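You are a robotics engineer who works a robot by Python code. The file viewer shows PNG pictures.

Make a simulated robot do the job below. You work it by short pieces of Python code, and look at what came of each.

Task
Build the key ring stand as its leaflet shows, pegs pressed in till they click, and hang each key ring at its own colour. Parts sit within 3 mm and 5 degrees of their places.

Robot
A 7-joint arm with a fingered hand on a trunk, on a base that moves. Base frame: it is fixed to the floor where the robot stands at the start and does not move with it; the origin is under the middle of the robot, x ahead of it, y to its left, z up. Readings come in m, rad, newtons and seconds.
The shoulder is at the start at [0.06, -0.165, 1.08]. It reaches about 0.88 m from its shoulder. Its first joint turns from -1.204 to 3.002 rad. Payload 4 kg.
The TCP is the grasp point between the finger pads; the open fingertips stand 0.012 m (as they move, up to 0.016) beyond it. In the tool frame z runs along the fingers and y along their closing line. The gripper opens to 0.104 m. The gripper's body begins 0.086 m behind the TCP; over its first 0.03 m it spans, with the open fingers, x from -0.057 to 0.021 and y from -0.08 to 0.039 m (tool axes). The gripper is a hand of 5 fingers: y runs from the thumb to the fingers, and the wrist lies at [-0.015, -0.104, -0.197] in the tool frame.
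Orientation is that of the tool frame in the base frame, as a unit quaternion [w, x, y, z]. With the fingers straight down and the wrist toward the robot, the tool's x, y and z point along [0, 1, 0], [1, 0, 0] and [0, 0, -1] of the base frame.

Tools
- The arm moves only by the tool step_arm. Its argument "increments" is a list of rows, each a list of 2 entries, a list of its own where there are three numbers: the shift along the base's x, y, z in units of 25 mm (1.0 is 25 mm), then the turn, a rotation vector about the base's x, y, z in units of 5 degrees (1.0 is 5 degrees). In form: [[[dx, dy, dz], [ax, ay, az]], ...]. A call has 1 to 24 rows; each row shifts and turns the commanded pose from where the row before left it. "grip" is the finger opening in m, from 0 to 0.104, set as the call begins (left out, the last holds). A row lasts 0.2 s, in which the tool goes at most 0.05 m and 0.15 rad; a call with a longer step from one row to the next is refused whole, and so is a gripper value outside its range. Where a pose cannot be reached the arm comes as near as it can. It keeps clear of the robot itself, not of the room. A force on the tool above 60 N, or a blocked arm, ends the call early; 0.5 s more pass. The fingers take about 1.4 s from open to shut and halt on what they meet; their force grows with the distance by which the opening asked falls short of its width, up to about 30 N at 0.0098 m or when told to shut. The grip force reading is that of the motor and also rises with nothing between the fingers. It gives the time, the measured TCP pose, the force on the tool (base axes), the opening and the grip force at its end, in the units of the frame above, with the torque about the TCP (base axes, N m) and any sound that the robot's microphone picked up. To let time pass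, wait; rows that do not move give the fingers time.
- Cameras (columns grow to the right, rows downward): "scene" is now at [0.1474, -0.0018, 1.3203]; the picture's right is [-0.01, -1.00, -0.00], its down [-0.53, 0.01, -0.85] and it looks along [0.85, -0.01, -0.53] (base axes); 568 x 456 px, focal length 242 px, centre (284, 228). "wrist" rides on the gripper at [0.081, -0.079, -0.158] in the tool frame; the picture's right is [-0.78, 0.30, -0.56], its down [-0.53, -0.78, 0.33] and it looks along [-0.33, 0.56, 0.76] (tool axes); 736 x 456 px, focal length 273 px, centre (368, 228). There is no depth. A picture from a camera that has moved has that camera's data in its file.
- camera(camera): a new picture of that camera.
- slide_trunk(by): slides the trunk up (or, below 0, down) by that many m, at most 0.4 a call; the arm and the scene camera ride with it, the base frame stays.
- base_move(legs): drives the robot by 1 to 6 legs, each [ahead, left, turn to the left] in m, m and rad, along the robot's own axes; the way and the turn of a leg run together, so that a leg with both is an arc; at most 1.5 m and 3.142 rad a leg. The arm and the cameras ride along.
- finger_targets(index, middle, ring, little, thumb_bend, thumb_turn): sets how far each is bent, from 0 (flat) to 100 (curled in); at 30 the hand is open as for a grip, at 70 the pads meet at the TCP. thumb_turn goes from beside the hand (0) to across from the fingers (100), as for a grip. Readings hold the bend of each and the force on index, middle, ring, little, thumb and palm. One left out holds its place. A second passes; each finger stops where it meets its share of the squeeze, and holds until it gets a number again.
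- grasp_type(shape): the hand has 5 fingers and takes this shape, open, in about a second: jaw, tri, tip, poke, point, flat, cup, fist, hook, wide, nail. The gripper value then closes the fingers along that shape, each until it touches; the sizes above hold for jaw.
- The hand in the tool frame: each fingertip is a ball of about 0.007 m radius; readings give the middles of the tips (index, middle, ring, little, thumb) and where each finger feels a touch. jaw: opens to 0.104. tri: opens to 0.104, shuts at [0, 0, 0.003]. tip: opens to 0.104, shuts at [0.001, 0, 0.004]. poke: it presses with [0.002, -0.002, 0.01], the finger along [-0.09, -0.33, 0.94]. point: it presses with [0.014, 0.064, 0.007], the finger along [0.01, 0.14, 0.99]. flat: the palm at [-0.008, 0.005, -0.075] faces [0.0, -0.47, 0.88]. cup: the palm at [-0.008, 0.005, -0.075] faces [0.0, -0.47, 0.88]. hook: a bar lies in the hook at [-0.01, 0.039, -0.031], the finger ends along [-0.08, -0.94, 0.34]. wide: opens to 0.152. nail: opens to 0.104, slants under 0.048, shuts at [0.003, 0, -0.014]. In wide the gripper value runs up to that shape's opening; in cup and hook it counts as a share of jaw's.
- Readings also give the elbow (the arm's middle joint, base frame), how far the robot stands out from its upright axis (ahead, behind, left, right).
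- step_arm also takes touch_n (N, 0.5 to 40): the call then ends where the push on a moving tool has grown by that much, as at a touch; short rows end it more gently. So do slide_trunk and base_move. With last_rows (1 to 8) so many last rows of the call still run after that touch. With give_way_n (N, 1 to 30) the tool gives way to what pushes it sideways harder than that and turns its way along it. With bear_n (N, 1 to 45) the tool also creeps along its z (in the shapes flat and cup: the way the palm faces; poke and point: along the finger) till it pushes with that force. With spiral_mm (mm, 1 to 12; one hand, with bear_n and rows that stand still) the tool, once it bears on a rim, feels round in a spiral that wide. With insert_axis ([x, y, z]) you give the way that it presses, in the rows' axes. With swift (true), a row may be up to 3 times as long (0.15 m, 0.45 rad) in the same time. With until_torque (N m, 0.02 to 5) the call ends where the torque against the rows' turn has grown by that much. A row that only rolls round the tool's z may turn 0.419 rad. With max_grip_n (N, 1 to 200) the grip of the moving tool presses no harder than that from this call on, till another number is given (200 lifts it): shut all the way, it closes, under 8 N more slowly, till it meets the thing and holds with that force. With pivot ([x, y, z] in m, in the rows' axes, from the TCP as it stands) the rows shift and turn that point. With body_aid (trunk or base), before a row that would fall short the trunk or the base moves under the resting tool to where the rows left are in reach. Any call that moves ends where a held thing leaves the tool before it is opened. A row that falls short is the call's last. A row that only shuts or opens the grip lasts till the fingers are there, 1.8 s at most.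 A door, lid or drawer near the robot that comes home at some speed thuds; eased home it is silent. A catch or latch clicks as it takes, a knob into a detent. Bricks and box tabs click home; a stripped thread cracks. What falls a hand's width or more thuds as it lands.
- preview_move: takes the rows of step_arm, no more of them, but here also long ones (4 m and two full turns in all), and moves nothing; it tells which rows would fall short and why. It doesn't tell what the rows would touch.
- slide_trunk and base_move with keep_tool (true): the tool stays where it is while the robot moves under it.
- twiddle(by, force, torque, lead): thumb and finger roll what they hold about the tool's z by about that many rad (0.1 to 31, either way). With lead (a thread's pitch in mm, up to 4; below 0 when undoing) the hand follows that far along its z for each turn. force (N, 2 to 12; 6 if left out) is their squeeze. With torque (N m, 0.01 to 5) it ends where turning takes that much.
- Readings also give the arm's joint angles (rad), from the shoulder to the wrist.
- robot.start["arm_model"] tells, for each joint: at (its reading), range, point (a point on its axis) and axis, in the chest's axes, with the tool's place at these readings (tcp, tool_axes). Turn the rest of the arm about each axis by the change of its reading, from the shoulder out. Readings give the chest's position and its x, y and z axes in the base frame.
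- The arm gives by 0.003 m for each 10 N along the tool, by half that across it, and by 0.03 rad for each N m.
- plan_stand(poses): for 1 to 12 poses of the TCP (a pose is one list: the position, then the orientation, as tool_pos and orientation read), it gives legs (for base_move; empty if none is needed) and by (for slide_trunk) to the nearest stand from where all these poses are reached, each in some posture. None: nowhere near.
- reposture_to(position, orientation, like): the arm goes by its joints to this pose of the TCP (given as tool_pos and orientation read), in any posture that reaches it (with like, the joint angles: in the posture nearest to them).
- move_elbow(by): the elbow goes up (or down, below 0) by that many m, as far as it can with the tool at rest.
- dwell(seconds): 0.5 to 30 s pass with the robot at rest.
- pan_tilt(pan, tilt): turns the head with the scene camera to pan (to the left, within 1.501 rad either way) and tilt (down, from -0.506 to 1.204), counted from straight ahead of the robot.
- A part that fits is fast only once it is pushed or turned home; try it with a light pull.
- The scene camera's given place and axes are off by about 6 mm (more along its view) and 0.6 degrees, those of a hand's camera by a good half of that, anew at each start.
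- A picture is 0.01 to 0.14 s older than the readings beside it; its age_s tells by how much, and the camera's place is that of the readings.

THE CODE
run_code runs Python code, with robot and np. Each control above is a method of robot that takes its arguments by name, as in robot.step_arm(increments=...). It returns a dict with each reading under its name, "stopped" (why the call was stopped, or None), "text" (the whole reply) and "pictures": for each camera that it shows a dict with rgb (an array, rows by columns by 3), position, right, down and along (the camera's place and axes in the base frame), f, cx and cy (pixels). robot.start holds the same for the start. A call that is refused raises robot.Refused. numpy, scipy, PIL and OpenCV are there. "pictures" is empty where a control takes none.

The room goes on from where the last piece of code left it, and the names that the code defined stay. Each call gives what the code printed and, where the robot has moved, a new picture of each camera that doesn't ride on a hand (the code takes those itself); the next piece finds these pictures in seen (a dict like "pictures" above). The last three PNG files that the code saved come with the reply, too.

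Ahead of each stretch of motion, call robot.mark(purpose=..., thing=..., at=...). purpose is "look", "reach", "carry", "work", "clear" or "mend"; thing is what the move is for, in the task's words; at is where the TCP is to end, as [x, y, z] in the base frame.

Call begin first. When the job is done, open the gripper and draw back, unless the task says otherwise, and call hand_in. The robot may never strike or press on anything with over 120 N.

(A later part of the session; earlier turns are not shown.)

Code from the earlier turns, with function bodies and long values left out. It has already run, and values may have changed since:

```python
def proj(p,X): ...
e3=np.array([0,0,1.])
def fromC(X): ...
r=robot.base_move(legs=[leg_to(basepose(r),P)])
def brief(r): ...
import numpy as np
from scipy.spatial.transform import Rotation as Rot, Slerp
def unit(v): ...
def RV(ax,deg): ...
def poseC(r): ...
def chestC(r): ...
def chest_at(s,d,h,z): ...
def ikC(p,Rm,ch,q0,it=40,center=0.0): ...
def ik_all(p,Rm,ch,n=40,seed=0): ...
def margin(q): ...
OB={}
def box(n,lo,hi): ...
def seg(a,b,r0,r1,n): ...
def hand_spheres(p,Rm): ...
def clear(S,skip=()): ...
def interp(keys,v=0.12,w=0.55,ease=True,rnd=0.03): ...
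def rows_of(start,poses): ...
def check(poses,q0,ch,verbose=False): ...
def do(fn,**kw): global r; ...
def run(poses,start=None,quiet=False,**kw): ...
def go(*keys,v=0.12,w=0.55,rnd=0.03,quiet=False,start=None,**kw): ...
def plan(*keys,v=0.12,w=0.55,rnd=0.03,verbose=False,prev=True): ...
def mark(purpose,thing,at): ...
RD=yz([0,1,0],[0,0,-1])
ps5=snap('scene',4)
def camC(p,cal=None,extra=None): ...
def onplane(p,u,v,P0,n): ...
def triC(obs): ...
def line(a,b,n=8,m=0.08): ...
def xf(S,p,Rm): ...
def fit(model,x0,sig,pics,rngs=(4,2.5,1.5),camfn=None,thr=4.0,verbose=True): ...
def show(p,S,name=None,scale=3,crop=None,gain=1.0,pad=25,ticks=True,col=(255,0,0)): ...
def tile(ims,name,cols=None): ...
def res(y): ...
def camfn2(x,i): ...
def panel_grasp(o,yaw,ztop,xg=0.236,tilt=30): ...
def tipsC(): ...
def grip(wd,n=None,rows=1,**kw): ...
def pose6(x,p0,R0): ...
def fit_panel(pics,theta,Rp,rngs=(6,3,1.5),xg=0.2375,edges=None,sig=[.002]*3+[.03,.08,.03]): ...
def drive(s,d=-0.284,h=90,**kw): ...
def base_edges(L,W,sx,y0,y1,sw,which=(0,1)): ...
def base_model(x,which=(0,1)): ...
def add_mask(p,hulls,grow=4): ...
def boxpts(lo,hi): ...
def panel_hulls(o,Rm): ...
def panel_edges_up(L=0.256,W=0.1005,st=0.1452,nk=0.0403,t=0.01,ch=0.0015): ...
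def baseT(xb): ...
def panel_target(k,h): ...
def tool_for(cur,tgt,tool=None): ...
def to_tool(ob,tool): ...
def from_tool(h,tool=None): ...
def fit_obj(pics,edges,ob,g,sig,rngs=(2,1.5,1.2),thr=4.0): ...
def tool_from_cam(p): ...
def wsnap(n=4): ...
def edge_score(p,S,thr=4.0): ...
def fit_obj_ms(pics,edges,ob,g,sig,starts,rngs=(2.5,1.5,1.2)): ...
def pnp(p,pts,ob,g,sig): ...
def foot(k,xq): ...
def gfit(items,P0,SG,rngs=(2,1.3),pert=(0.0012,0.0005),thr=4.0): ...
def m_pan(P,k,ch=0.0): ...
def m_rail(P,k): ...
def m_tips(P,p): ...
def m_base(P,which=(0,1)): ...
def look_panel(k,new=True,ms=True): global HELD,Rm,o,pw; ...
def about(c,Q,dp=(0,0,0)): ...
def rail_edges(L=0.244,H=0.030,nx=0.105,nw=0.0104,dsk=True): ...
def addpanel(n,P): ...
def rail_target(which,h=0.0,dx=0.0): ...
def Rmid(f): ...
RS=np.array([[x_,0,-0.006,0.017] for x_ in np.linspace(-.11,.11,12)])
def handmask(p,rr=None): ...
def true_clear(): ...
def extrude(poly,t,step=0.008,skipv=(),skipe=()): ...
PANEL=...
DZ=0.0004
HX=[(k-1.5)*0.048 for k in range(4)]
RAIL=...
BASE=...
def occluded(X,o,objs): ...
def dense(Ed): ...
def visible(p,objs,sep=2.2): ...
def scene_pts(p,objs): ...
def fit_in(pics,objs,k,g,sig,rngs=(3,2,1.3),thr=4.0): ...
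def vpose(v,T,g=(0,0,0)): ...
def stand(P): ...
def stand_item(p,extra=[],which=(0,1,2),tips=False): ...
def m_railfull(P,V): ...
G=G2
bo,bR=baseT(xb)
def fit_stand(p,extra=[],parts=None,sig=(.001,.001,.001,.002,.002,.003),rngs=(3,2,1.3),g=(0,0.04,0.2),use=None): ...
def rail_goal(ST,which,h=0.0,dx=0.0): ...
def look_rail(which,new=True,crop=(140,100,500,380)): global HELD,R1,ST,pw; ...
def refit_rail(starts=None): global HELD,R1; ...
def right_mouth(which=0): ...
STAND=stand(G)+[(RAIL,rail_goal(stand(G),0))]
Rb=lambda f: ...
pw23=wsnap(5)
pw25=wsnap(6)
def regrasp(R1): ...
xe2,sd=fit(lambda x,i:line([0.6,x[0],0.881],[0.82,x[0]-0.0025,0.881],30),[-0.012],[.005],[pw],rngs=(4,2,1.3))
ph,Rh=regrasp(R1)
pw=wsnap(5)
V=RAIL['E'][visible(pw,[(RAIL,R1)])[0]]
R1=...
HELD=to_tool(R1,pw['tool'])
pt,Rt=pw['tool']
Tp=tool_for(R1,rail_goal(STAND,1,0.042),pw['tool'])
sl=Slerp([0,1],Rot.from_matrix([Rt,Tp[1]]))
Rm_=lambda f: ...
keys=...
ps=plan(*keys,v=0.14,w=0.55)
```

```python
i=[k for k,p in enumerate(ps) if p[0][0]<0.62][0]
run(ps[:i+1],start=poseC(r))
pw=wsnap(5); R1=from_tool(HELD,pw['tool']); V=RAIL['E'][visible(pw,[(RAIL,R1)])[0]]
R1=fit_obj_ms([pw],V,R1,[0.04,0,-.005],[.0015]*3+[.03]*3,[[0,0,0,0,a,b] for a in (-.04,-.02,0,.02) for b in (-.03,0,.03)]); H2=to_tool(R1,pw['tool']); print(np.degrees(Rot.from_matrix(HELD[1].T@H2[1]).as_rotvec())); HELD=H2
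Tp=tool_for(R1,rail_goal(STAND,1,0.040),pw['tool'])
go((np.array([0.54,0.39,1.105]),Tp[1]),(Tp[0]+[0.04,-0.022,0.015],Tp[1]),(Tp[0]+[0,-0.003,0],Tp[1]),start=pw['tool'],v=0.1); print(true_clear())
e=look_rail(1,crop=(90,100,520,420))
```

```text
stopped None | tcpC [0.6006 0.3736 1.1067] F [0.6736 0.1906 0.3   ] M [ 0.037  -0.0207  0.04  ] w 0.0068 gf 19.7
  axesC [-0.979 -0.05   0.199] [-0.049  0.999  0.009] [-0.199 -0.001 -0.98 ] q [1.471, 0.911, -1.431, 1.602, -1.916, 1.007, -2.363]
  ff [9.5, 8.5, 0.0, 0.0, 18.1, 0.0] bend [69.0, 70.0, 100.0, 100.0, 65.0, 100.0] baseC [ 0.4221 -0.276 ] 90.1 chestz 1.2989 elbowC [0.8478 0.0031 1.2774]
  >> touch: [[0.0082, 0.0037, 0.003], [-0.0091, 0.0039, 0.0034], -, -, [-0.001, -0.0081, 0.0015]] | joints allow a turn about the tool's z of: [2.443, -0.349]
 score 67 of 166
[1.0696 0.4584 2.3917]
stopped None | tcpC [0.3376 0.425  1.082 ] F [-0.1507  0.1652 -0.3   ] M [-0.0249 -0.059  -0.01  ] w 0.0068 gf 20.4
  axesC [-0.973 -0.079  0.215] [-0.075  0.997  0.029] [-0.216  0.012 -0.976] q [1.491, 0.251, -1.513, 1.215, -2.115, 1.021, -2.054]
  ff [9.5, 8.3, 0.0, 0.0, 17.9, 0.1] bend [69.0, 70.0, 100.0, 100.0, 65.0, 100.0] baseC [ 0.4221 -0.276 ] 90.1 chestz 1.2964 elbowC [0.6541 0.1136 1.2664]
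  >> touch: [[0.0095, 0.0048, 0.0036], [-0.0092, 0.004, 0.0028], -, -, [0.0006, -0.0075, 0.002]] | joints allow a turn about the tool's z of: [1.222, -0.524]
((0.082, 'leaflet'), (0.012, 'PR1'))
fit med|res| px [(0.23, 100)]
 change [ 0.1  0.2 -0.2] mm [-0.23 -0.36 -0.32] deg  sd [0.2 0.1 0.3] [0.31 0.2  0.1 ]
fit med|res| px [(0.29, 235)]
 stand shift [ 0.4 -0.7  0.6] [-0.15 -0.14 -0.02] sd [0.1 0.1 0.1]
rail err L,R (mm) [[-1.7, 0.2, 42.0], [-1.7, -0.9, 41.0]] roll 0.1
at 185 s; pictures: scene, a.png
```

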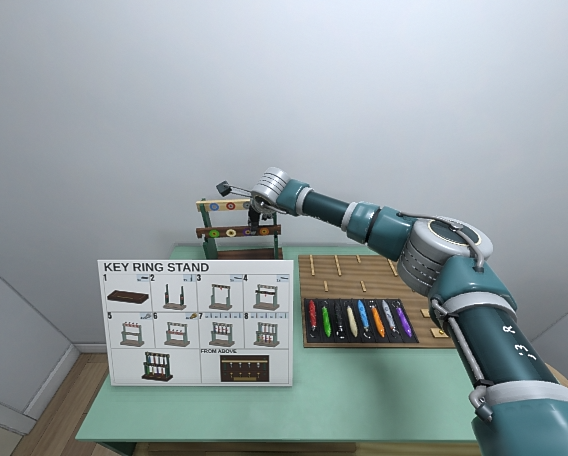

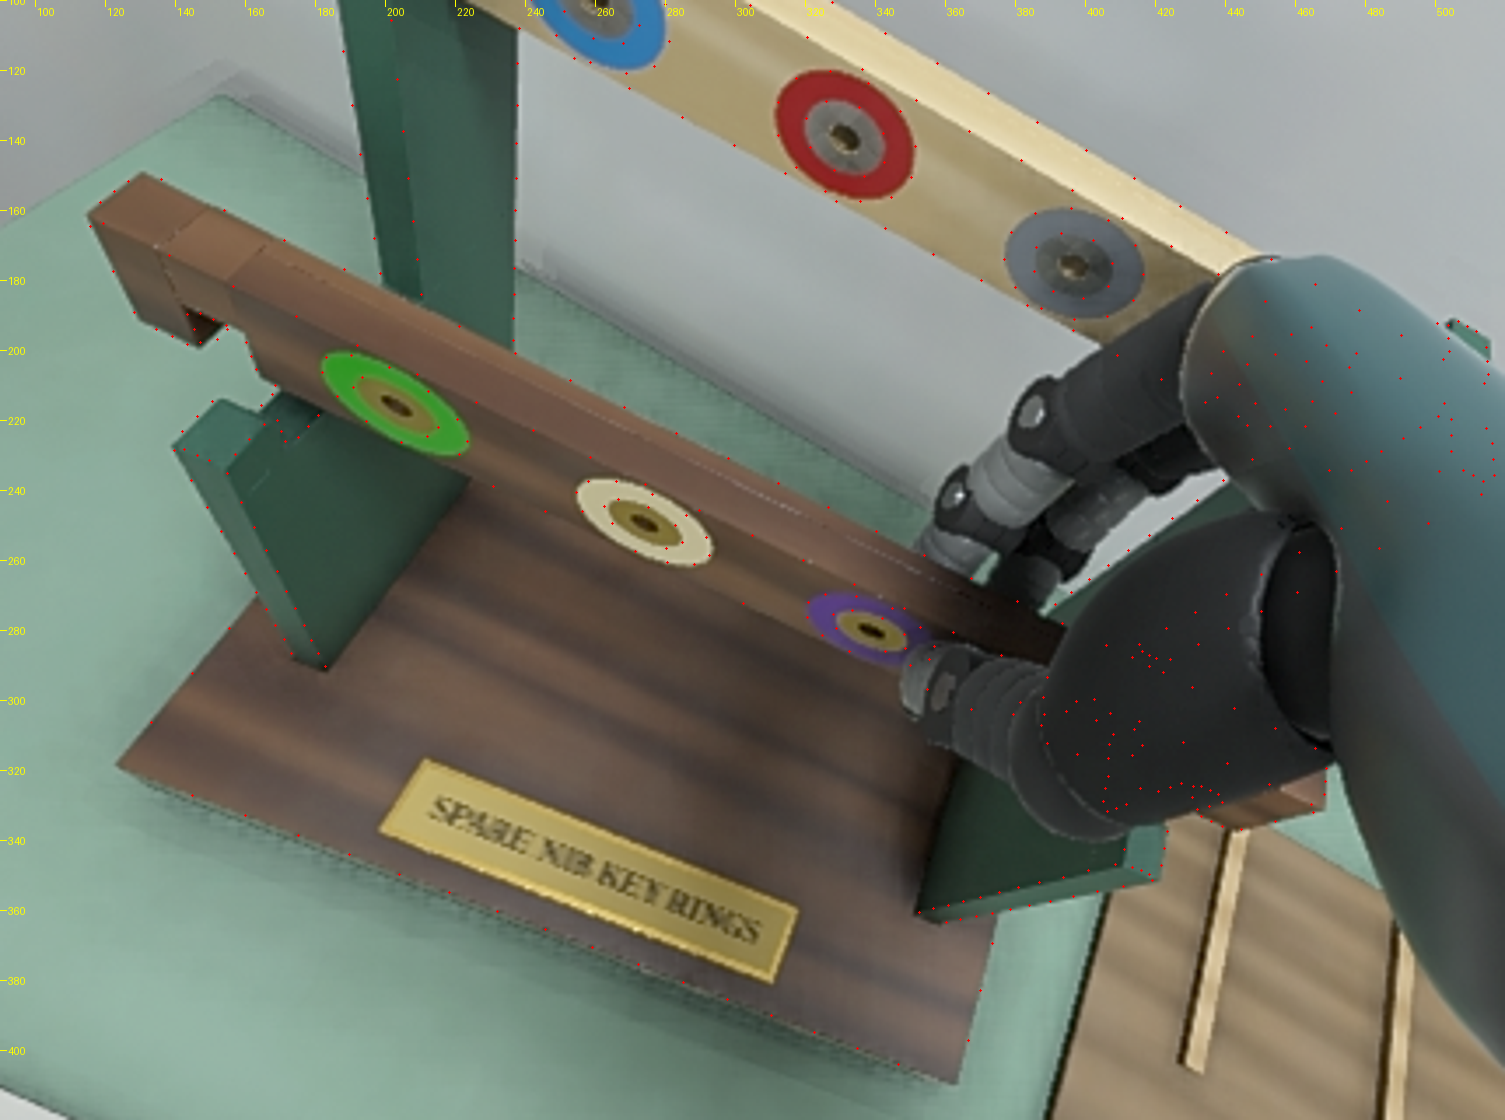

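```python
mark('work','the lower rail',tool_for(R1,rail_goal(ST,1,0),pw['tool'])[0])
go(tool_for(R1,rail_goal(ST,1,0.035),pw['tool']),tool_for(R1,rail_goal(ST,1,0.0185),pw['tool']),start=pw['tool'],v=0.015,w=0.05,rnd=0.002,touch_n=3)
e=look_rail(1,crop=(100,135,240,250))
def left_mouth():
    PL=fit_in([pw],ST+[(RAIL,R1)],1,[0.15,-.08,-.005],[.001,.0005,.0005,.001,.005,.002])
    nt=R1[0]+R1[1]@np.array([-0.105,-0.015,-.006]); d=(nt-PL[0])@PL[1]-[0.1452,-.08,-.005]; print('left notch mouth x,y,z (mm)',(np.array([-d[2],d[1],d[0]])*1000).round(1))
left_mouth()
```

```text
stopped None | tcpC [0.3393 0.4242 1.0572] F [-0.3267  1.1547 -1.2   ] M [ 0.0329 -0.0427  0.    ] w 0.0064 gf 20.2
  axesC [-0.974 -0.085  0.208] [-0.081  0.996  0.028] [-0.21   0.01  -0.978] q [1.457, 0.253, -1.532, 1.21, -2.142, 0.988, -2.053]
  ff [10.6, 8.1, 0.0, 0.0, 17.9, 0.0] bend [69.0, 69.0, 100.0, 100.0, 65.0, 100.0] baseC [ 0.4221 -0.276 ] 90.1 chestz 1.2964 elbowC [0.6536 0.1154 1.2599]
  >> touch: [[0.0093, 0.0045, 0.0042], [-0.0072, 0.0042, 0.0043], -, -, [0.0002, -0.0083, 0.0018]] | joints allow a turn about the tool's z of: [1.222, -0.524]
fit med|res| px [(0.27, 91)]
 change [-0.5  0.1  0.3] mm [ 0.05  0.23 -0.18] deg  sd [0.2 0.1 0.3] [0.33 0.19 0.1 ]
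fit med|res| px [(0.25, 246)]
 stand shift [-0.5 -1.  -0.3] [-0.12 -0.26 -0.18] sd [0.1 0.1 0.1]
rail err L,R (mm) [[1.2, -0.5, 17.1], [1.2, -0.4, 16.9]] roll 0.0
fit med|res| px [(0.26, 70)]
 change [ 0.3 -0.1 -0.5] mm [0.01 0.02 0.07] deg  sd [0.2 0.2 0.4] [0.05 0.11 0.09]
left notch mouth x,y,z (mm) [ 1.5 -0.4  2.6]
at 188 s; pictures: scene, a.png
```

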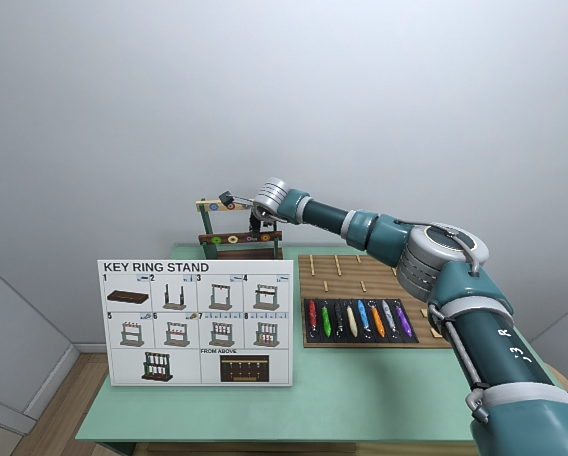

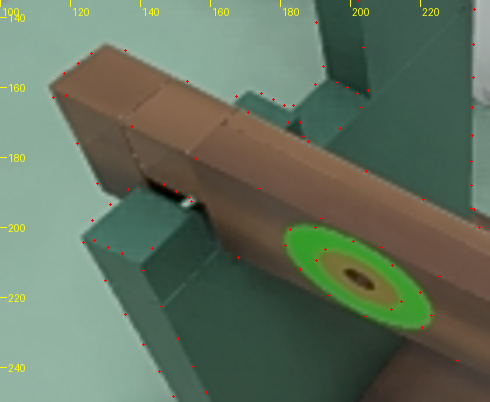

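```python
pt,Rt=pw['tool']
p1=pt+bR@np.array([-0.0013,0.0003,-0.0005])
go(p1,p1-[0,0,0.008],start=pw['tool'],v=0.006,rnd=0.001,touch_n=2)
def relook(which,crop):
    global pw,R1,HELD
    pw=wsnap(5); R1=from_tool(HELD,pw['tool']); V=RAIL['E'][visible(pw,STAND+[(RAIL,R1)])[-1]]
    R1=fit_obj_ms([pw],V,R1,[0.04,0,-.005],[.001]*3+[.02]*3,[[0,0,0,*(R1[1][:,2]*a)] for a in np.arange(-.08,.081,.016)]); HELD=to_tool(R1,pw['tool'])
    return look_rail(which,False,crop)
e=relook(1,(100,135,240,250)); left_mouth()
```

```text
stopped stopped in row 8: the force on the tool changed by as much as was asked; the commanded pose now lies on the row's line, as far along as the tool got | tcpC [0.3389 0.4237 1.0548] F [ 0.4248 -0.3994 -0.1   ] M [ 0.0398 -0.0303 -0.01  ] w 0.0064 gf 19.8
  axesC [-0.974 -0.085  0.208] [-0.081  0.996  0.028] [-0.21   0.01  -0.978] q [1.454, 0.248, -1.534, 1.203, -2.143, 0.983, -2.053]
  ff [10.4, 8.0, 0.0, 0.0, 18.4, 0.0] bend [69.0, 69.0, 100.0, 100.0, 65.0, 100.0] baseC [ 0.4221 -0.276 ] 90.1 chestz 1.2964 elbowC [0.6499 0.1155 1.2545]
  >> touch: [[0.0099, 0.0036, 0.004], [-0.0068, 0.0038, 0.0038], -, -, [0.001, -0.0083, 0.0025]] | joints allow a turn about the tool's z of: [1.222, -0.524] | stopped in row 8: the force on the tool changed by as much as was asked; the commanded pose now lies on the row's line, as far along as the tool got
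 score 59 of 141
fit med|res| px [(0.26, 91)]
 change [-0. -0.  0.] mm [ 0.01 -0.08 -0.03] deg  sd [0.2 0.1 0.3] [0.32 0.2  0.1 ]
fit med|res| px [(0.32, 225)]
 stand shift [-1.4 -1.7 -0.7] [-0.05 -0.16 -0.13] sd [0.1 0.1 0.1]
rail err L,R (mm) [[1.3, -0.7, 14.8], [1.3, -0.6, 14.4]] roll -0.1
fit med|res| px [(0.23, 75)]
 change [ 0.3 -0.2 -0.6] mm [ 0.03 -0.22  0.09] deg  sd [0.2 0.2 0.4] [0.05 0.1  0.09]
left notch mouth x,y,z (mm) [ 1.5 -0.5  0.4]
at 190 s; pictures: scene, a.png
```

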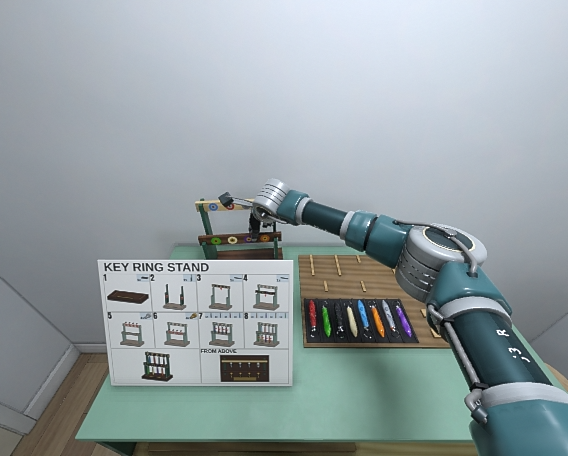

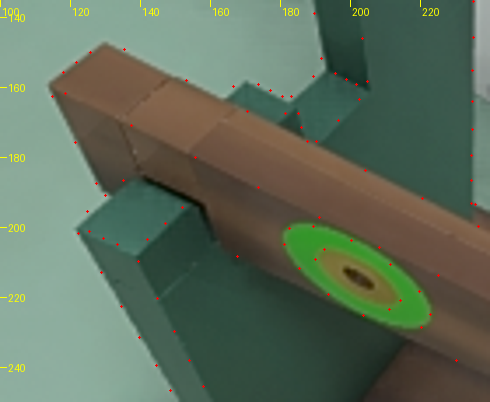

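```python
pt,Rt=poseC(r)
rows=rows_of((pt,Rt),[(pt-bR[:,0]*0.0003*k,Rt) for k in range(1,8)])
do('step_arm',increments=rows,bear_n=2); brief(r)
e=relook(1,(100,135,240,250)); left_mouth()
```

```text
stopped None | tcpC [0.3358 0.4234 1.0539] F [1.309  1.6175 1.1   ] M [ 0.0494 -0.0276 -0.03  ] w 0.0065 gf 20.2
  axesC [-0.974 -0.085  0.208] [-0.081  0.996  0.028] [-0.21   0.01  -0.978] q [1.454, 0.241, -1.536, 1.197, -2.145, 0.984, -2.049]
  ff [10.8, 8.2, 0.1, 0.0, 18.4, 0.0] bend [69.0, 69.0, 100.0, 100.0, 65.0, 100.0] baseC [ 0.4221 -0.276 ] 90.0 chestz 1.2964 elbowC [0.6456 0.1153 1.2566]
  >> touch: [[0.0088, 0.0044, 0.0045], [-0.008, 0.0042, 0.0046], -, -, [0.001, -0.0079, 0.0019]] | joints allow a turn about the tool's z of: [1.222, -0.524]
 score 60 of 147
fit med|res| px [(0.27, 91)]
 change [0. 0. 0.] mm [0.04 0.06 0.03] deg  sd [0.2 0.1 0.3] [0.35 0.19 0.09]
fit med|res| px [(0.22, 151)]
 stand shift [-1.7 -1.   1.5] [0.02 0.05 0.2 ] sd [0.1 0.2 0.1]
rail err L,R (mm) [[-2.6, 0.1, 13.9], [-2.6, -0.8, 14.4]] roll 0.0
fit med|res| px [(0.34, 54)]
 change [-2.6 -0.1  0. ] mm [ 0.04 -0.6   0.04] deg  sd [0.2 0.2 0.4] [0.06 0.22 0.1 ]
left notch mouth x,y,z (mm) [ 0.5  0.1 -1.2]
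at 192 s; pictures: scene, a.png
```

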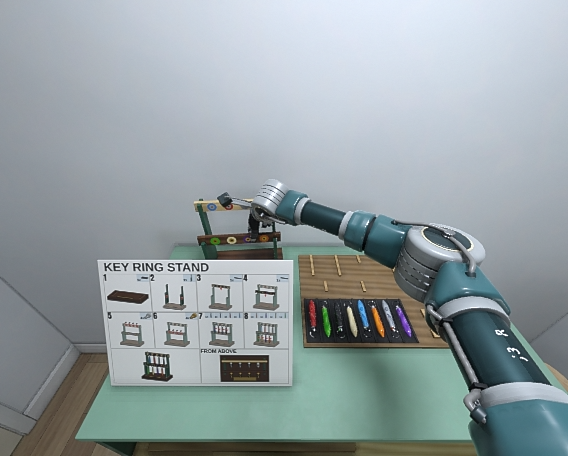

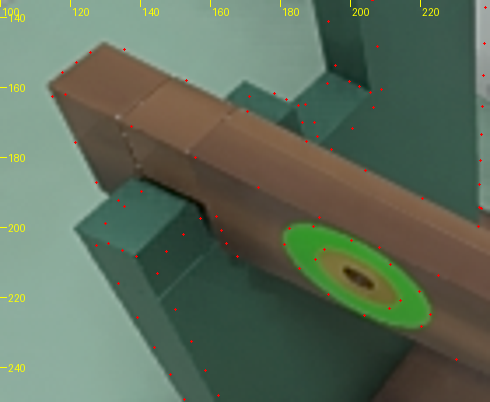

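```python
pt,Rt=poseC(r)
rows=rows_of((pt,Rt),[(pt-bR[:,0]*0.00025*k,Rt) for k in range(1,8)])
do('step_arm',increments=rows,bear_n=1.5); brief(r)
def lean_fit(p,extra):
    objs=STAND+extra;V=visible(p,objs)
    def parts(x):
        T0=vpose(np.r_[x[:3],0,0,x[3]],STAND[0][1]);out=[(BASE,T0)]
        for j in (1,2):
            T=from_tool(to_tool(STAND[j][1],STAND[0][1]),T0);out.append((PANEL,vpose(np.r_[0,0,0,T0[1][:,1]*x[4]],T,(0.012,0,0))))
        for j in range(3,len(STAND)):
            T=from_tool(to_tool(STAND[j][1],STAND[0][1]),T0);out.append((STAND[j][0],(T[0]+T0[1][:,0]*x[4]*(T[0][2]-0.90),T[1])))
        return out
    md=lambda x,i:np.concatenate([xf(M['E'][V[j]],*T) for j,(M,T) in enumerate(parts(x))])
    best=None
    for l in (-0.03,-0.015,0,0.015,0.03):
        x,sd=fit(md,[0,0,0,0,l],[.001,.001,.001,.002,.01],[p],(3,2,1.3),verbose=False);s_=edge_score(p,md(x,0))
        if best is None or s_>best[0]: best=(s_,x)
    x=best[1];print(' base shift',(x[:3]*1000).round(1),'yaw',np.degrees(x[3]).round(2),'lean deg',np.degrees(x[4]).round(2),'score',round(best[0]));return parts(x)
def look2(crop=(100,135,240,250)):
    global pw,R1,HELD,ST
    pw=wsnap(5); R1=from_tool(HELD,pw['tool']); V=RAIL['E'][visible(pw,STAND+[(RAIL,R1)])[-1]]
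    R1=fit_obj_ms([pw],V,R1,[0.04,0,-.005],[.001]*3+[.02]*3,[[0,0,0,*(R1[1][:,2]*a)] for a in np.arange(-.08,.081,.016)]); HELD=to_tool(R1,pw['tool'])
    ST=lean_fit(pw,[(RAIL,R1)])
    for j,g in ((1,-1),(2,1)):
        d=(R1[0]+R1[1]@np.array([g*0.105,-0.015,-.006])-ST[j][1][0])@ST[j][1][1]-[0.1452,-.08,-.005]; print('notch mouth',g,(np.array([-d[2],d[1],d[0]])*1000).round(1))
    show(pw,scene_pts(pw,ST+[(RAIL,R1)]),'a.png',3.5,crop=crop,gain=1.3)
look2()
```

```text
stopped None | tcpC [0.3357 0.4234 1.053 ] F [ 1.456  -0.0037 -0.3   ] M [ 0.0096  0.0027 -0.01  ] w 0.0066 gf 19.9
  axesC [-0.974 -0.085  0.208] [-0.081  0.996  0.028] [-0.21   0.01  -0.978] q [1.452, 0.239, -1.538, 1.197, -2.147, 0.983, -2.046]
  ff [10.4, 7.9, 0.1, 0.0, 18.6, 0.1] bend [69.0, 69.0, 100.0, 100.0, 65.0, 100.0] baseC [ 0.4221 -0.276 ] 90.0 chestz 1.2964 elbowC [0.6457 0.1157 1.2556]
  >> touch: [[0.009, 0.0037, 0.0043], [-0.009, 0.0039, 0.0033], -, -, [0.001, -0.0086, 0.0022]] | joints allow a turn about the tool's z of: [1.222, -0.524]
 score 58 of 144
 base shift [0.7 0.2 1.8] yaw 0.04 lean deg -1.83 score 169
notch mouth -1 [-0.4 -1.1 -1.5]
notch mouth 1 [-0.9 -0.9 -1.7]
at 194 s; pictures: scene, a.png
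```

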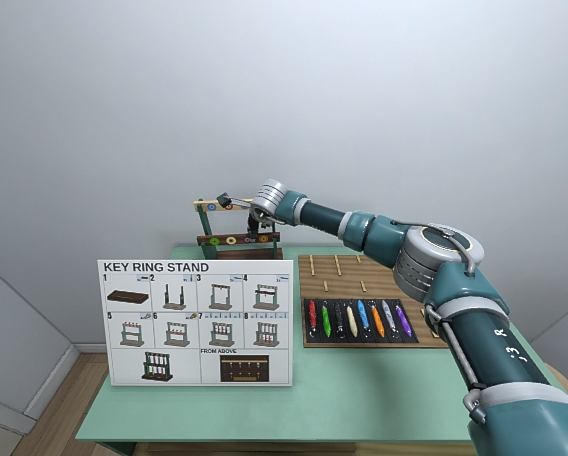

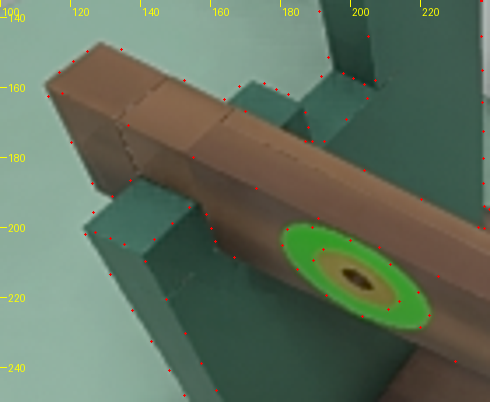

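```python
pt,Rt=poseC(r)
go(pt+[0,0,-0.003]+0.0005*bR[:,0],pt+[0,0,-0.008]+0.0045*bR[:,0],pt+[0,0,-0.019]+0.0048*bR[:,0],v=0.008,rnd=0.001,touch_n=5)
look2((100,135,240,260))
```

```text
stopped stopped in row 14: the force on the tool changed by as much as was asked; the commanded pose now lies on the row's line, as far along as the tool got | tcpC [0.3397 0.4251 1.0396] F [-0.6083 -1.5232  0.7   ] M [ 0.0234  0.0274 -0.04  ] w 0.0071 gf 19.9
  axesC [-0.974 -0.087  0.21 ] [-0.083  0.996  0.028] [-0.212  0.01  -0.977] q [1.433, 0.246, -1.546, 1.19, -2.159, 0.958, -2.047]
  ff [10.9, 8.4, 0.0, 0.0, 19.3, 0.0] bend [70.0, 70.0, 100.0, 100.0, 65.0, 100.0] baseC [ 0.4221 -0.276 ] 90.1 chestz 1.2963 elbowC [0.6481 0.1137 1.248 ]
  >> touch: [[0.0085, 0.0036, 0.0039], [-0.0104, 0.0039, 0.0039], -, -, [0.0009, -0.0089, 0.0016]] | joints allow a turn about the tool's z of: [1.222, -0.524] | stopped in row 14: the force on the tool changed by as much as was asked; the commanded pose now lies on the row's line, as far along as the tool got
 score 59 of 137
 base shift [ 1.4 -1.6  0.7] yaw 0.02 lean deg 0.07 score 179
notch mouth -1 [  0.1   0.4 -16.2]
notch mouth 1 [ -0.3  -0.6 -14.8]
at 197 s; pictures: scene, a.png
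```

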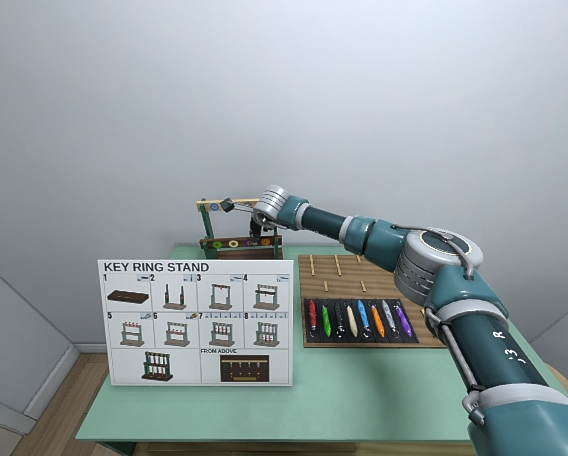

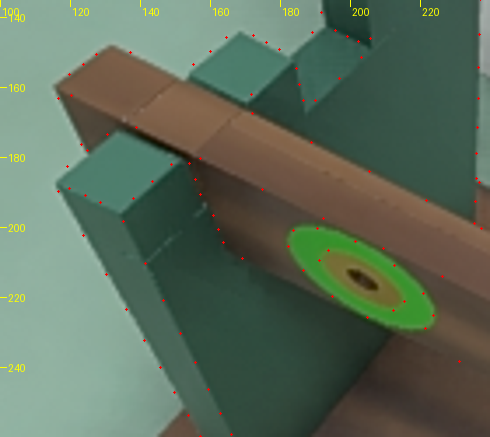

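```python
tile([show(pw23,None,None,8,crop=(270,385,450,456),gain=1.2)],'a.png')
tile([show(pw25,None,None,8,crop=(205,95,345,215),gain=1.2)],'b.png')
```

```text
at 197 s; pictures: a.png, b.png
```

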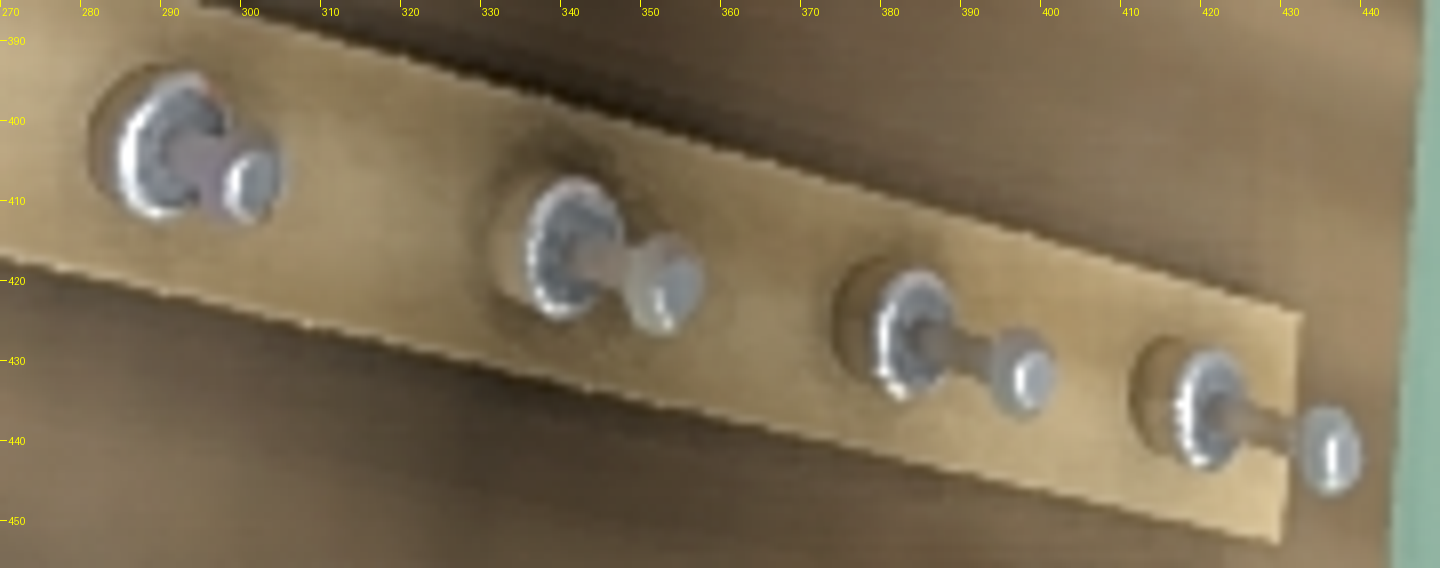

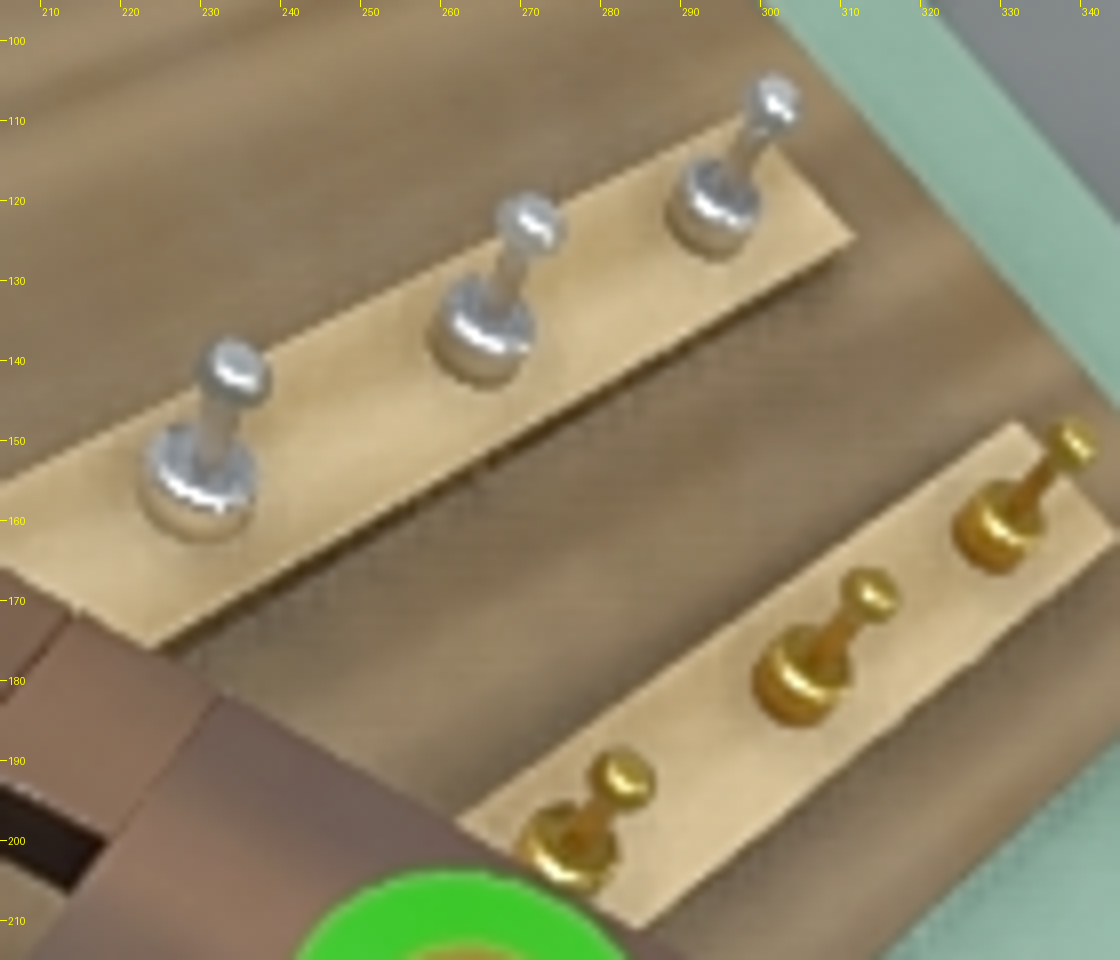

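```python
print('knobs',[triC([(pw23,*a),(pw25,*b)]) for a,b in [((353.1,420.5),(234.2,141.5)),((397.7,431.7),(271.5,122.7)),((435.9,441.2),(301.7,107.6))]])
print('holder corners',triC([(pw23,432.6,424.3),(pw25,297,109)]),triC([(pw23,430,452.8),(pw25,312,124.4)]))
def sil_sph(p,c,rad,a0=0,a1=330,n=12):
    o,M=camC(p);w=unit(c-o);u=unit(M[:,0]-w*(M[:,0]@w));v=np.cross(w,u);t=np.radians(np.linspace(a0,a1,n))[:,None]
    return np.c_[c+rad*(np.cos(t)*u+np.sin(t)*v),-np.sin(t)*u+np.cos(t)*v]
def peg_pts(p,b,ax,D,parts='cbsk'):
    """b: centre of the collar's underside, ax: toward the knob; D: collar r, collar h, stem r, knob h, knob r"""
    o,M=camC(p);ax=unit(ax);w=o-b;u=unit(w-ax*(w@ax));v=np.cross(ax,u);S=[]
    if 'c' in parts: S+=[line(b+g*v*D[0],b+g*v*D[0]+ax*D[1],3,.25) for g in (-1,1)]
    if 'b' in parts:
        t=np.radians(np.linspace(-70,70,7))[:,None]; sg=1 if w@ax>0 else -1
        S.append(np.c_[b+ax*(0.0004 if sg>0 else D[1])+D[0]*(np.cos(t)*u+np.sin(t)*v),-np.sin(t)*u+np.cos(t)*v])
        t=np.radians(np.r_[100,118,242,260])[:,None]
        S.append(np.c_[b+ax*((D[1]-0.0006) if sg>0 else 0)+(D[0]-0.0002)*(np.cos(t)*u+np.sin(t)*v),-np.sin(t)*u+np.cos(t)*v])
    if 's' in parts: S+=[line(b+g*v*D[2]+ax*(D[1]+0.006),b+g*v*D[2]+ax*(D[3]-D[4]-0.002),3,.05) for g in (-1,1)]
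    if 'k' in parts:
        K=sil_sph(p,b+ax*D[3],D[4],0,337.5,16); d=K[:,:3]-(b+ax*D[3]); wv=unit(w); a2=unit(ax-wv*(ax@wv)); S.append(K[np.argsort(-(d@a2))[:11]])
    return np.concatenate(S)
def pegs_model(x,i):
    p=pp[i];S=[]
    for row,k in which[i]:
        b=np.array([x[0],x[1],x[2]])+RV([0,0,1],x[3])@np.array([k*x[4],-row*x[5],0]);S.append(peg_pts(p,b,e3,x[6:11]))
    return np.concatenate(S)
pp=[pw23,pw25];which=[[(0,0),(0,1),(0,2),(0,3)],[(0,1),(0,2),(0,3),(1,2),(1,3)]]
pw23['mask']=None
```

```text
knobs [(array([0.8949, 0.2631, 0.9262]), [[-0.5, -0.1], [0.3, -0.3]]), (array([0.9414, 0.2627, 0.926 ]), [[-0.4, -0.1], [0.2, -0.3]]), (array([0.9886, 0.2623, 0.9253]), [[-0.3, -0.1], [0.2, -0.2]])]
holder corners (array([1.009 , 0.274 , 0.8991]), [[-0.9, -0.2], [0.5, -0.6]]) (array([1.0122, 0.25  , 0.8966]), [[-0.3, -0.1], [0.2, -0.2]])
at 197 s; pictures: none, as the robot has not moved
```

```python
x0=[0.8485,0.2636,0.899,-0.5,0.0465,0.06,0.0065,0.007,0.0022,0.027,0.0045]
print(triC([(pw25,282.7,192.3),(ps5,*proj(ps5,fromC([.8945,.2275,.91])))]) if False else '', [onplane(pw25,u,v,[0,0,.926],e3) for u,v in [(282.7,192.3),(313.7,169),(339,150.3)]])
which=[[(0,0),(0,1),(0,2),(0,3)],[(0,1),(0,2),(0,3),(1,2),(1,3)]]
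xp,sd=fit(pegs_model,x0,[.002,.002,.002,.5,.001,.003,.0007,.002,.0005,.002,.0007],pp,rngs=(2.5,1.8,1.2),thr=2.5); print(xp,sd)
tile([show(pw23,pegs_model(xp,0),None,6,crop=(270,385,450,456),gain=1.2),show(pw25,pegs_model(xp,1),None,6,crop=(205,95,345,195),gain=1.2)],'a.png',cols=1)
```

```text
[array([0.8937, 0.203 , 0.926 ]), array([0.9401, 0.2023, 0.926 ]), array([0.9865, 0.2014, 0.926 ])]
fit med|res| px [(0.35, 131), (0.23, 164)]
[ 0.8492  0.2637  0.8981 -0.6342  0.0463  0.0606  0.006   0.008   0.002   0.0263  0.0038] [0.0002 0.0001 0.0004 0.0571 0.0001 0.0001 0.0001 0.0006 0.0001 0.0004 0.0001]
at 197 s; pictures: a.png
```

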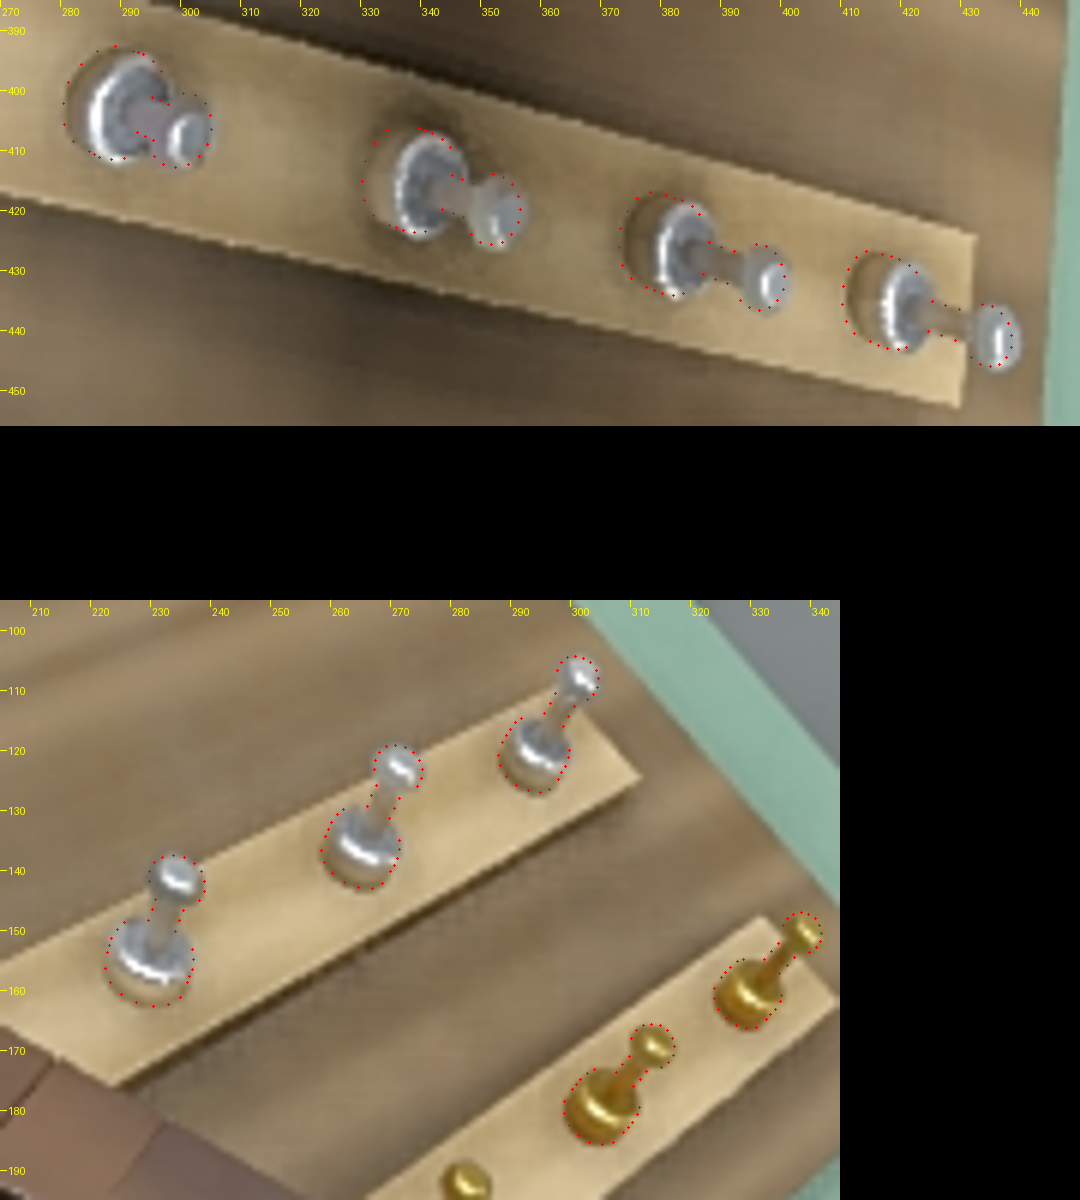

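```python
STAND=stand(G)+[(RAIL,rail_goal(stand(G),0)),(RAIL,rail_goal(stand(G),1))]
T_=STAND[4][1]; OB['lowrail']=(T_[0]+T_[1]@np.array([0,0,-.006]),T_[1],np.array([.122,.015,.006]))
PD_=np.array([0.006,0.008,0.002,0.0267,0.0039])
def peg_home(row,k): return np.array(xp[:3])+RV([0,0,1],xp[3])@np.array([k*xp[4],-row*xp[5],0])
def hole(row,k,ST=None):
    T=(ST or STAND)[3+row][1]; return T[0]+T[1]@np.array([HX[k],0,DZ]),T[1][:,2]
PC=np.array([0.0002,-0.002,0.003])   # pinch centre in the tool frame
def pick_pose(b,beta,az=0,h=0.0065):
    Rk=RV([0,0,1],az)@RV([0,1,0],-beta)@RD@RV([1,0,0],-2.5); return b+[0,0,h]-Rk@PC,Rk
def place_pose(hp,beta,rho,gap):
    n=bR[:,0]*np.cos(np.radians(rho))+e3*np.sin(np.radians(rho)); y=bR[:,1];b=np.radians(beta)
    z=np.cos(b)*y-np.sin(b)*n;x=np.sin(b)*y+np.cos(b)*n;Rk=np.array([x,np.cross(z,x),z]).T@RV([1,0,0],-2.5); return hp-y*(gap+0.0065)-Rk@PC,Rk
def carry_keys(A,B,row):
    sl=Slerp([0,1],Rot.from_matrix([A[1],B[1]]));f=lambda t: sl(t).as_matrix(); zc=B[0][2]+0.035
    return [(A[0]+[0,0,0.03],A[1]),(np.array([A[0][0]-0.1,0.29,1.03]),f(0.3)),(np.array([0.54,B[0][1]-0.035,max(zc,1.10)]),f(0.9)),(B[0]+[0.04,-0.03,0.02],B[1]),B]
ch=chestC(r);q0=np.array(r['joint angles'])
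for row,beta,rho in ((0,35,30),(1,55,55)):
    for k in (0,3):
        A=pick_pose(peg_home(row,k),beta);B=place_pose(hole(row,k)[0],beta,rho,0.0)
        q,e=ikC(*A,ch,q0,100); print(row,k,q.round(2),clear(hand_spheres(*A)))
        check(interp([A]+carry_keys(A,B,row)),q,ch)
```

```text
0 0 [ 1.51  1.13 -2.2   1.73 -2.85  0.96 -1.98] (0.019, 'pegs')
check: n 40 arm (0.079, 'leaflet', 39) hand (0.023, 'pegs', 0) ikerr 0.0011 jmargin 0.03 q end [ 1.51 -0.09 -1.54  0.96 -2.2   1.15  0.3 ] elbow [0.536 0.12  1.277]
0 3 [ 1.29  1.29 -1.91  1.44 -2.79  0.61 -2.27] (0.012, 'pegs')
check: n 36 arm (0.073, 'leaflet', 35) hand (0.017, 'pegs', 0) ikerr 0.0004 jmargin 0.1 q end [ 1.34  0.27 -1.26  1.29 -2.34  1.25  0.12] elbow [0.659 0.11  1.227]
1 0 [ 1.63  0.93 -2.56  1.88 -2.85  1.39 -1.77] (0.024, 'tray')
check: n 38 arm (0.036, 'leaflet', 37) hand (0.012, 'leaflet', 32) ikerr 0.0392 jmargin 0.01 q end [ 1.49 -0.18 -1.71  0.9  -2.05  1.34 -0.09] elbow [0.506 0.114 1.267]
1 3 [ 1.67  1.2  -2.56  1.67 -2.85  1.03 -1.9 ] (-0.011, 'pegs')
check: n 34 arm (0.038, 'leaflet', 33) hand (-0.006, 'pegs', 0) ikerr 0.0757 jmargin 0.01 q end [ 1.49  0.23 -1.68  1.29 -2.1   1.34 -0.11] elbow [0.646 0.119 1.267]
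at 197 s; pictures: none, as the robot has not moved
```

```python
OB.pop('pegs',None)
def set_pegs(left):
    for k in [k for k in OB if k.startswith('peg')]: OB.pop(k)
    for row,k in left: b=peg_home(row,k); box(f'peg{row}{k}',b-[.005,.005,0],b+[.005,.005,.031])
box('tray',[0.48,0.165,0.88],[1.03,0.5,0.899]); box('rings',[0.487,0.185,0.88],[0.777,0.315,0.912])
FING=np.array(seg([0,0.017,0.004],[0.003,0.034,-0.012],0.006,0.008,3)+seg([0.003,0.034,-0.012],[0.008,0.04,-0.035],0.008,0.009,3)+seg([0.008,0.04,-0.035],[0.01,0.028,-0.075],0.009,0.013,4)+seg([0,-0.02,0.002],[0,-0.035,-0.02],0.008,0.01,3)+seg([0,-0.035,-0.02],[0,-0.04,-0.06],0.011,0.02,4)+seg([-0.009,0.003,-0.033],[-0.04,0.0,-0.05],0.009,0.009,3)+seg([-0.009,0.028,-0.03],[-0.043,0.022,-0.05],0.009,0.009,3))
def fing(p,Rm): return np.c_[FING[:,:3]@Rm.T+p,FING[:,3]]
def ik_best(A,ch,q0,sign=1):
    S=[q for q in ik_all(*A,ch,14) if q[5]*sign>0 and q[2]<0 and q[0]>0.3]
    if not S: return None
    return max(S,key=margin)
for row,beta in ((0,35),(1,55)):
  for k in (0,3):
    set_pegs([(a,b) for a in (0,1) for b in range(4) if (a,b)>(row,k)])
    for az in (-90,-45,0,45,90,135):
        A=pick_pose(peg_home(row,k),beta,az);q=ik_best(A,ch,q0)
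        print(row,k,az,None if q is None else (q.round(2),round(margin(q),2)),clear(hand_spheres(*A)),clear(fing(*A),skip=('tray',)))
```

```text
0 0 -90 (array([ 1.11,  0.54, -1.28,  0.65, -2.52,  1.88, -1.72]), 0.13) (0.053, 'peg01') (0.001, 'peg01')
0 0 -45 (array([ 0.91,  0.86, -1.21,  1.39, -2.79,  1.66, -2.02]), 0.07) (0.056, 'rings') (0.016, 'counter')
0 0 0 None (0.047, 'rings') (0.01, 'peg10')
0 0 45 (array([ 1.16,  1.38, -1.78,  1.64, -2.61,  0.13, -2.99]), 0.01) (0.042, 'peg10') (0.001, 'peg10')
0 0 90 (array([ 0.32,  1.03, -0.3 ,  1.15, -1.18,  1.17,  0.87]), 0.83) (0.028, 'peg10') (-0.001, 'peg01')
0 0 135 None (0.03, 'peg11') (-0.006, 'peg01')
0 3 -90 None (0.057, 'tray') (0.016, 'counter')
0 3 -45 (array([ 0.51,  0.57, -0.05,  1.14,  2.83,  1.37, -2.73]), 0.03) (0.057, 'tray') (0.016, 'counter')
0 3 0 None (0.047, 'peg12') (0.01, 'peg12')
0 3 45 (array([ 1.41,  1.35, -2.13,  1.19,  0.13,  0.33,  0.62]), 0.43) (0.034, 'peg12') (0.001, 'peg13')
0 3 90 None (0.028, 'peg13') (0.013, 'peg12')
0 3 135 None (0.033, 'peg13') (-0.001, 'peg13')
1 0 -90 (array([ 0.87,  0.24, -0.01,  0.53,  2.33,  2.  , -2.3 ]), 0.01) (0.009, 'tray') (0.004, 'peg11')
1 0 -45 (array([ 0.49,  0.62, -0.64,  1.42,  2.84,  1.91, -2.51]), 0.02) (-0.004, 'rings') (0.009, 'rings')
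1 0 0 None (0.022, 'rings') (0.014, 'rings')
1 0 45 None (0.027, 'counter') (0.01, 'rings')
1 0 90 (array([ 1.61,  1.39, -2.56,  1.4 ,  0.49,  0.81, -0.45]), 0.01) (0.027, 'counter') (0.003, 'peg11')
1 0 135 (array([ 0.66,  0.87, -0.36,  0.49, -1.29,  1.96, -0.15]), 0.04) (0.023, 'tray') (-0.013, 'peg11')
1 3 -90 None (0.009, 'tray') (0.016, 'counter')
1 3 -45 (array([ 0.44,  0.73, -0.41,  1.23,  2.84,  1.59, -2.62]), 0.02) (0.002, 'rings') (0.016, 'counter')
1 3 0 None (0.027, 'counter') (0.016, 'counter')
1 3 45 (array([ 2.94,  2.55, -2.55,  1.49, -1.8 ,  0.75,  1.14]), 0.01) (0.027, 'counter') (0.016, 'counter')
1 3 90 (array([ 1.27,  1.18, -2.56,  0.69,  0.71,  1.36, -0.34]), 0.01) (0.028, 'counter') (0.016, 'counter')
1 3 135 None (0.04, 'tray') (0.016, 'counter')
at 197 s; pictures: none, as the robot has not moved
```

```python
def carry_keys(A,B,row):
    sl=Slerp([0,1],Rot.from_matrix([A[1],B[1]]));f=lambda t: sl(t).as_matrix(); zc=B[0][2]+0.03
    if row==0: return [(A[0]+[0,0,0.03],A[1]),(np.array([A[0][0]-0.12,0.30,1.04]),f(0.3)),(np.array([0.55,0.42,1.16]),f(0.85)),(B[0]+[0.04,-0.02,0.02],B[1]),B]
    return [(A[0]+[0,0,0.03],A[1]),(np.array([A[0][0]-0.10,0.29,1.02]),f(0.35)),(np.array([0.62,0.38,1.10]),f(0.95)),(np.array([0.45,0.375,1.09]),B[1]),(B[0]+[0.02,-0.012,0.03],B[1]),B]
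for sb in (0.28,0.34):
  ch=chest_at(sb,-0.277,90,1.30)
  for row,beta,rho in ((0,35,80),(1,55,80)):
    for k in (0,3):
        set_pegs([(a,b) for a in (0,1) for b in range(4) if (a,b)>(row,k)])
        A=pick_pose(peg_home(row,k),beta);B=place_pose(hole(row,k)[0],beta,rho,0.0)
        q,e=ikC(*A,ch,[1.3,0.9,-1.6,1.2,0.5,-0.7,1.0],100); print(sb,row,k,q.round(2),round(e,4))
        check(interp([A]+carry_keys(A,B,row)),q,ch)
```

```text
0.28 0 0 [ 1.17  1.28 -1.77  1.4   0.36 -0.6   0.82] 0.0001
check: n 35 arm (0.016, 'leaflet', 34) hand (0.052, 'rings', 0) ikerr 0.0001 jmargin 0.16 q end [ 1.12 -0.12 -0.96  1.08 -0.18 -1.73  2.62] elbow [0.386 0.09  1.166]
0.28 0 3 [ 1.29  1.18 -2.06  0.83  1.08 -0.13  0.22] 0.0002
check: n 34 arm (0.017, 'leaflet', 33) hand (0.051, 'peg12', 0) ikerr 0.0001 jmargin 0.3 q end [ 1.14  0.28 -1.04  1.35  0.06 -1.68  2.62] elbow [0.52  0.089 1.171]
0.28 1 0 [ 1.08  1.33 -1.85  1.63 -0.09 -0.99  1.03] 0.0
check: n 40 arm (0.001, 'leaflet', 39) hand (0.006, 'leaflet', 39) ikerr 0.0001 jmargin 0.13 q end [ 1.22  0.01 -1.32  1.15  0.41 -1.82  2.72] elbow [0.429 0.104 1.188]
0.28 1 3 [ 1.04  1.34 -1.82  1.2  -0.18 -0.56  1.14] 0.0
check: n 34 arm (0.003, 'leaflet', 33) hand (0.014, 'leaflet', 33) ikerr 0.0001 jmargin 0.24 q end [ 1.21  0.38 -1.32  1.41  0.48 -1.74  2.65] elbow [0.553 0.087 1.193]
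0.34 0 0 [ 1.17  1.26 -1.77  1.56  0.3  -0.77  0.9 ] 0.0
check: n 35 arm (0.029, 'leaflet', 33) hand (0.052, 'rings', 0) ikerr 0.0001 jmargin 0.12 q end [ 1.21 -0.29 -1.02  0.83 -0.14 -1.68  2.71] elbow [0.392 0.087 1.197]
0.34 0 3 [ 1.18  1.27 -1.8   1.13  0.54 -0.36  0.63] 0.0
check: n 34 arm (0.013, 'leaflet', 33) hand (0.051, 'peg12', 0) ikerr 0.0001 jmargin 0.25 q end [ 1.14  0.11 -1.01  1.24 -0.03 -1.71  2.62] elbow [0.525 0.096 1.167]
0.34 1 0 [ 1.09  1.27 -1.86  1.75 -0.07 -1.17  1.02] 0.0
check: n 40 arm (0.003, 'leaflet', 39) hand (0.006, 'leaflet', 39) ikerr 0.0001 jmargin 0.12 q end [ 1.23 -0.18 -1.31  0.93  0.38 -1.79  2.72] elbow [0.425 0.097 1.196]
0.34 1 3 [ 1.07  1.36 -1.84  1.42 -0.13 -0.75  1.07] 0.0
check: n 34 arm (0.001, 'leaflet', 33) hand (0.014, 'leaflet', 33) ikerr 0.0001 jmargin 0.18 q end [ 1.23  0.23 -1.33  1.31  0.47 -1.77  2.69] elbow [0.563 0.1   1.192]
at 197 s; pictures: none, as the robot has not moved
```

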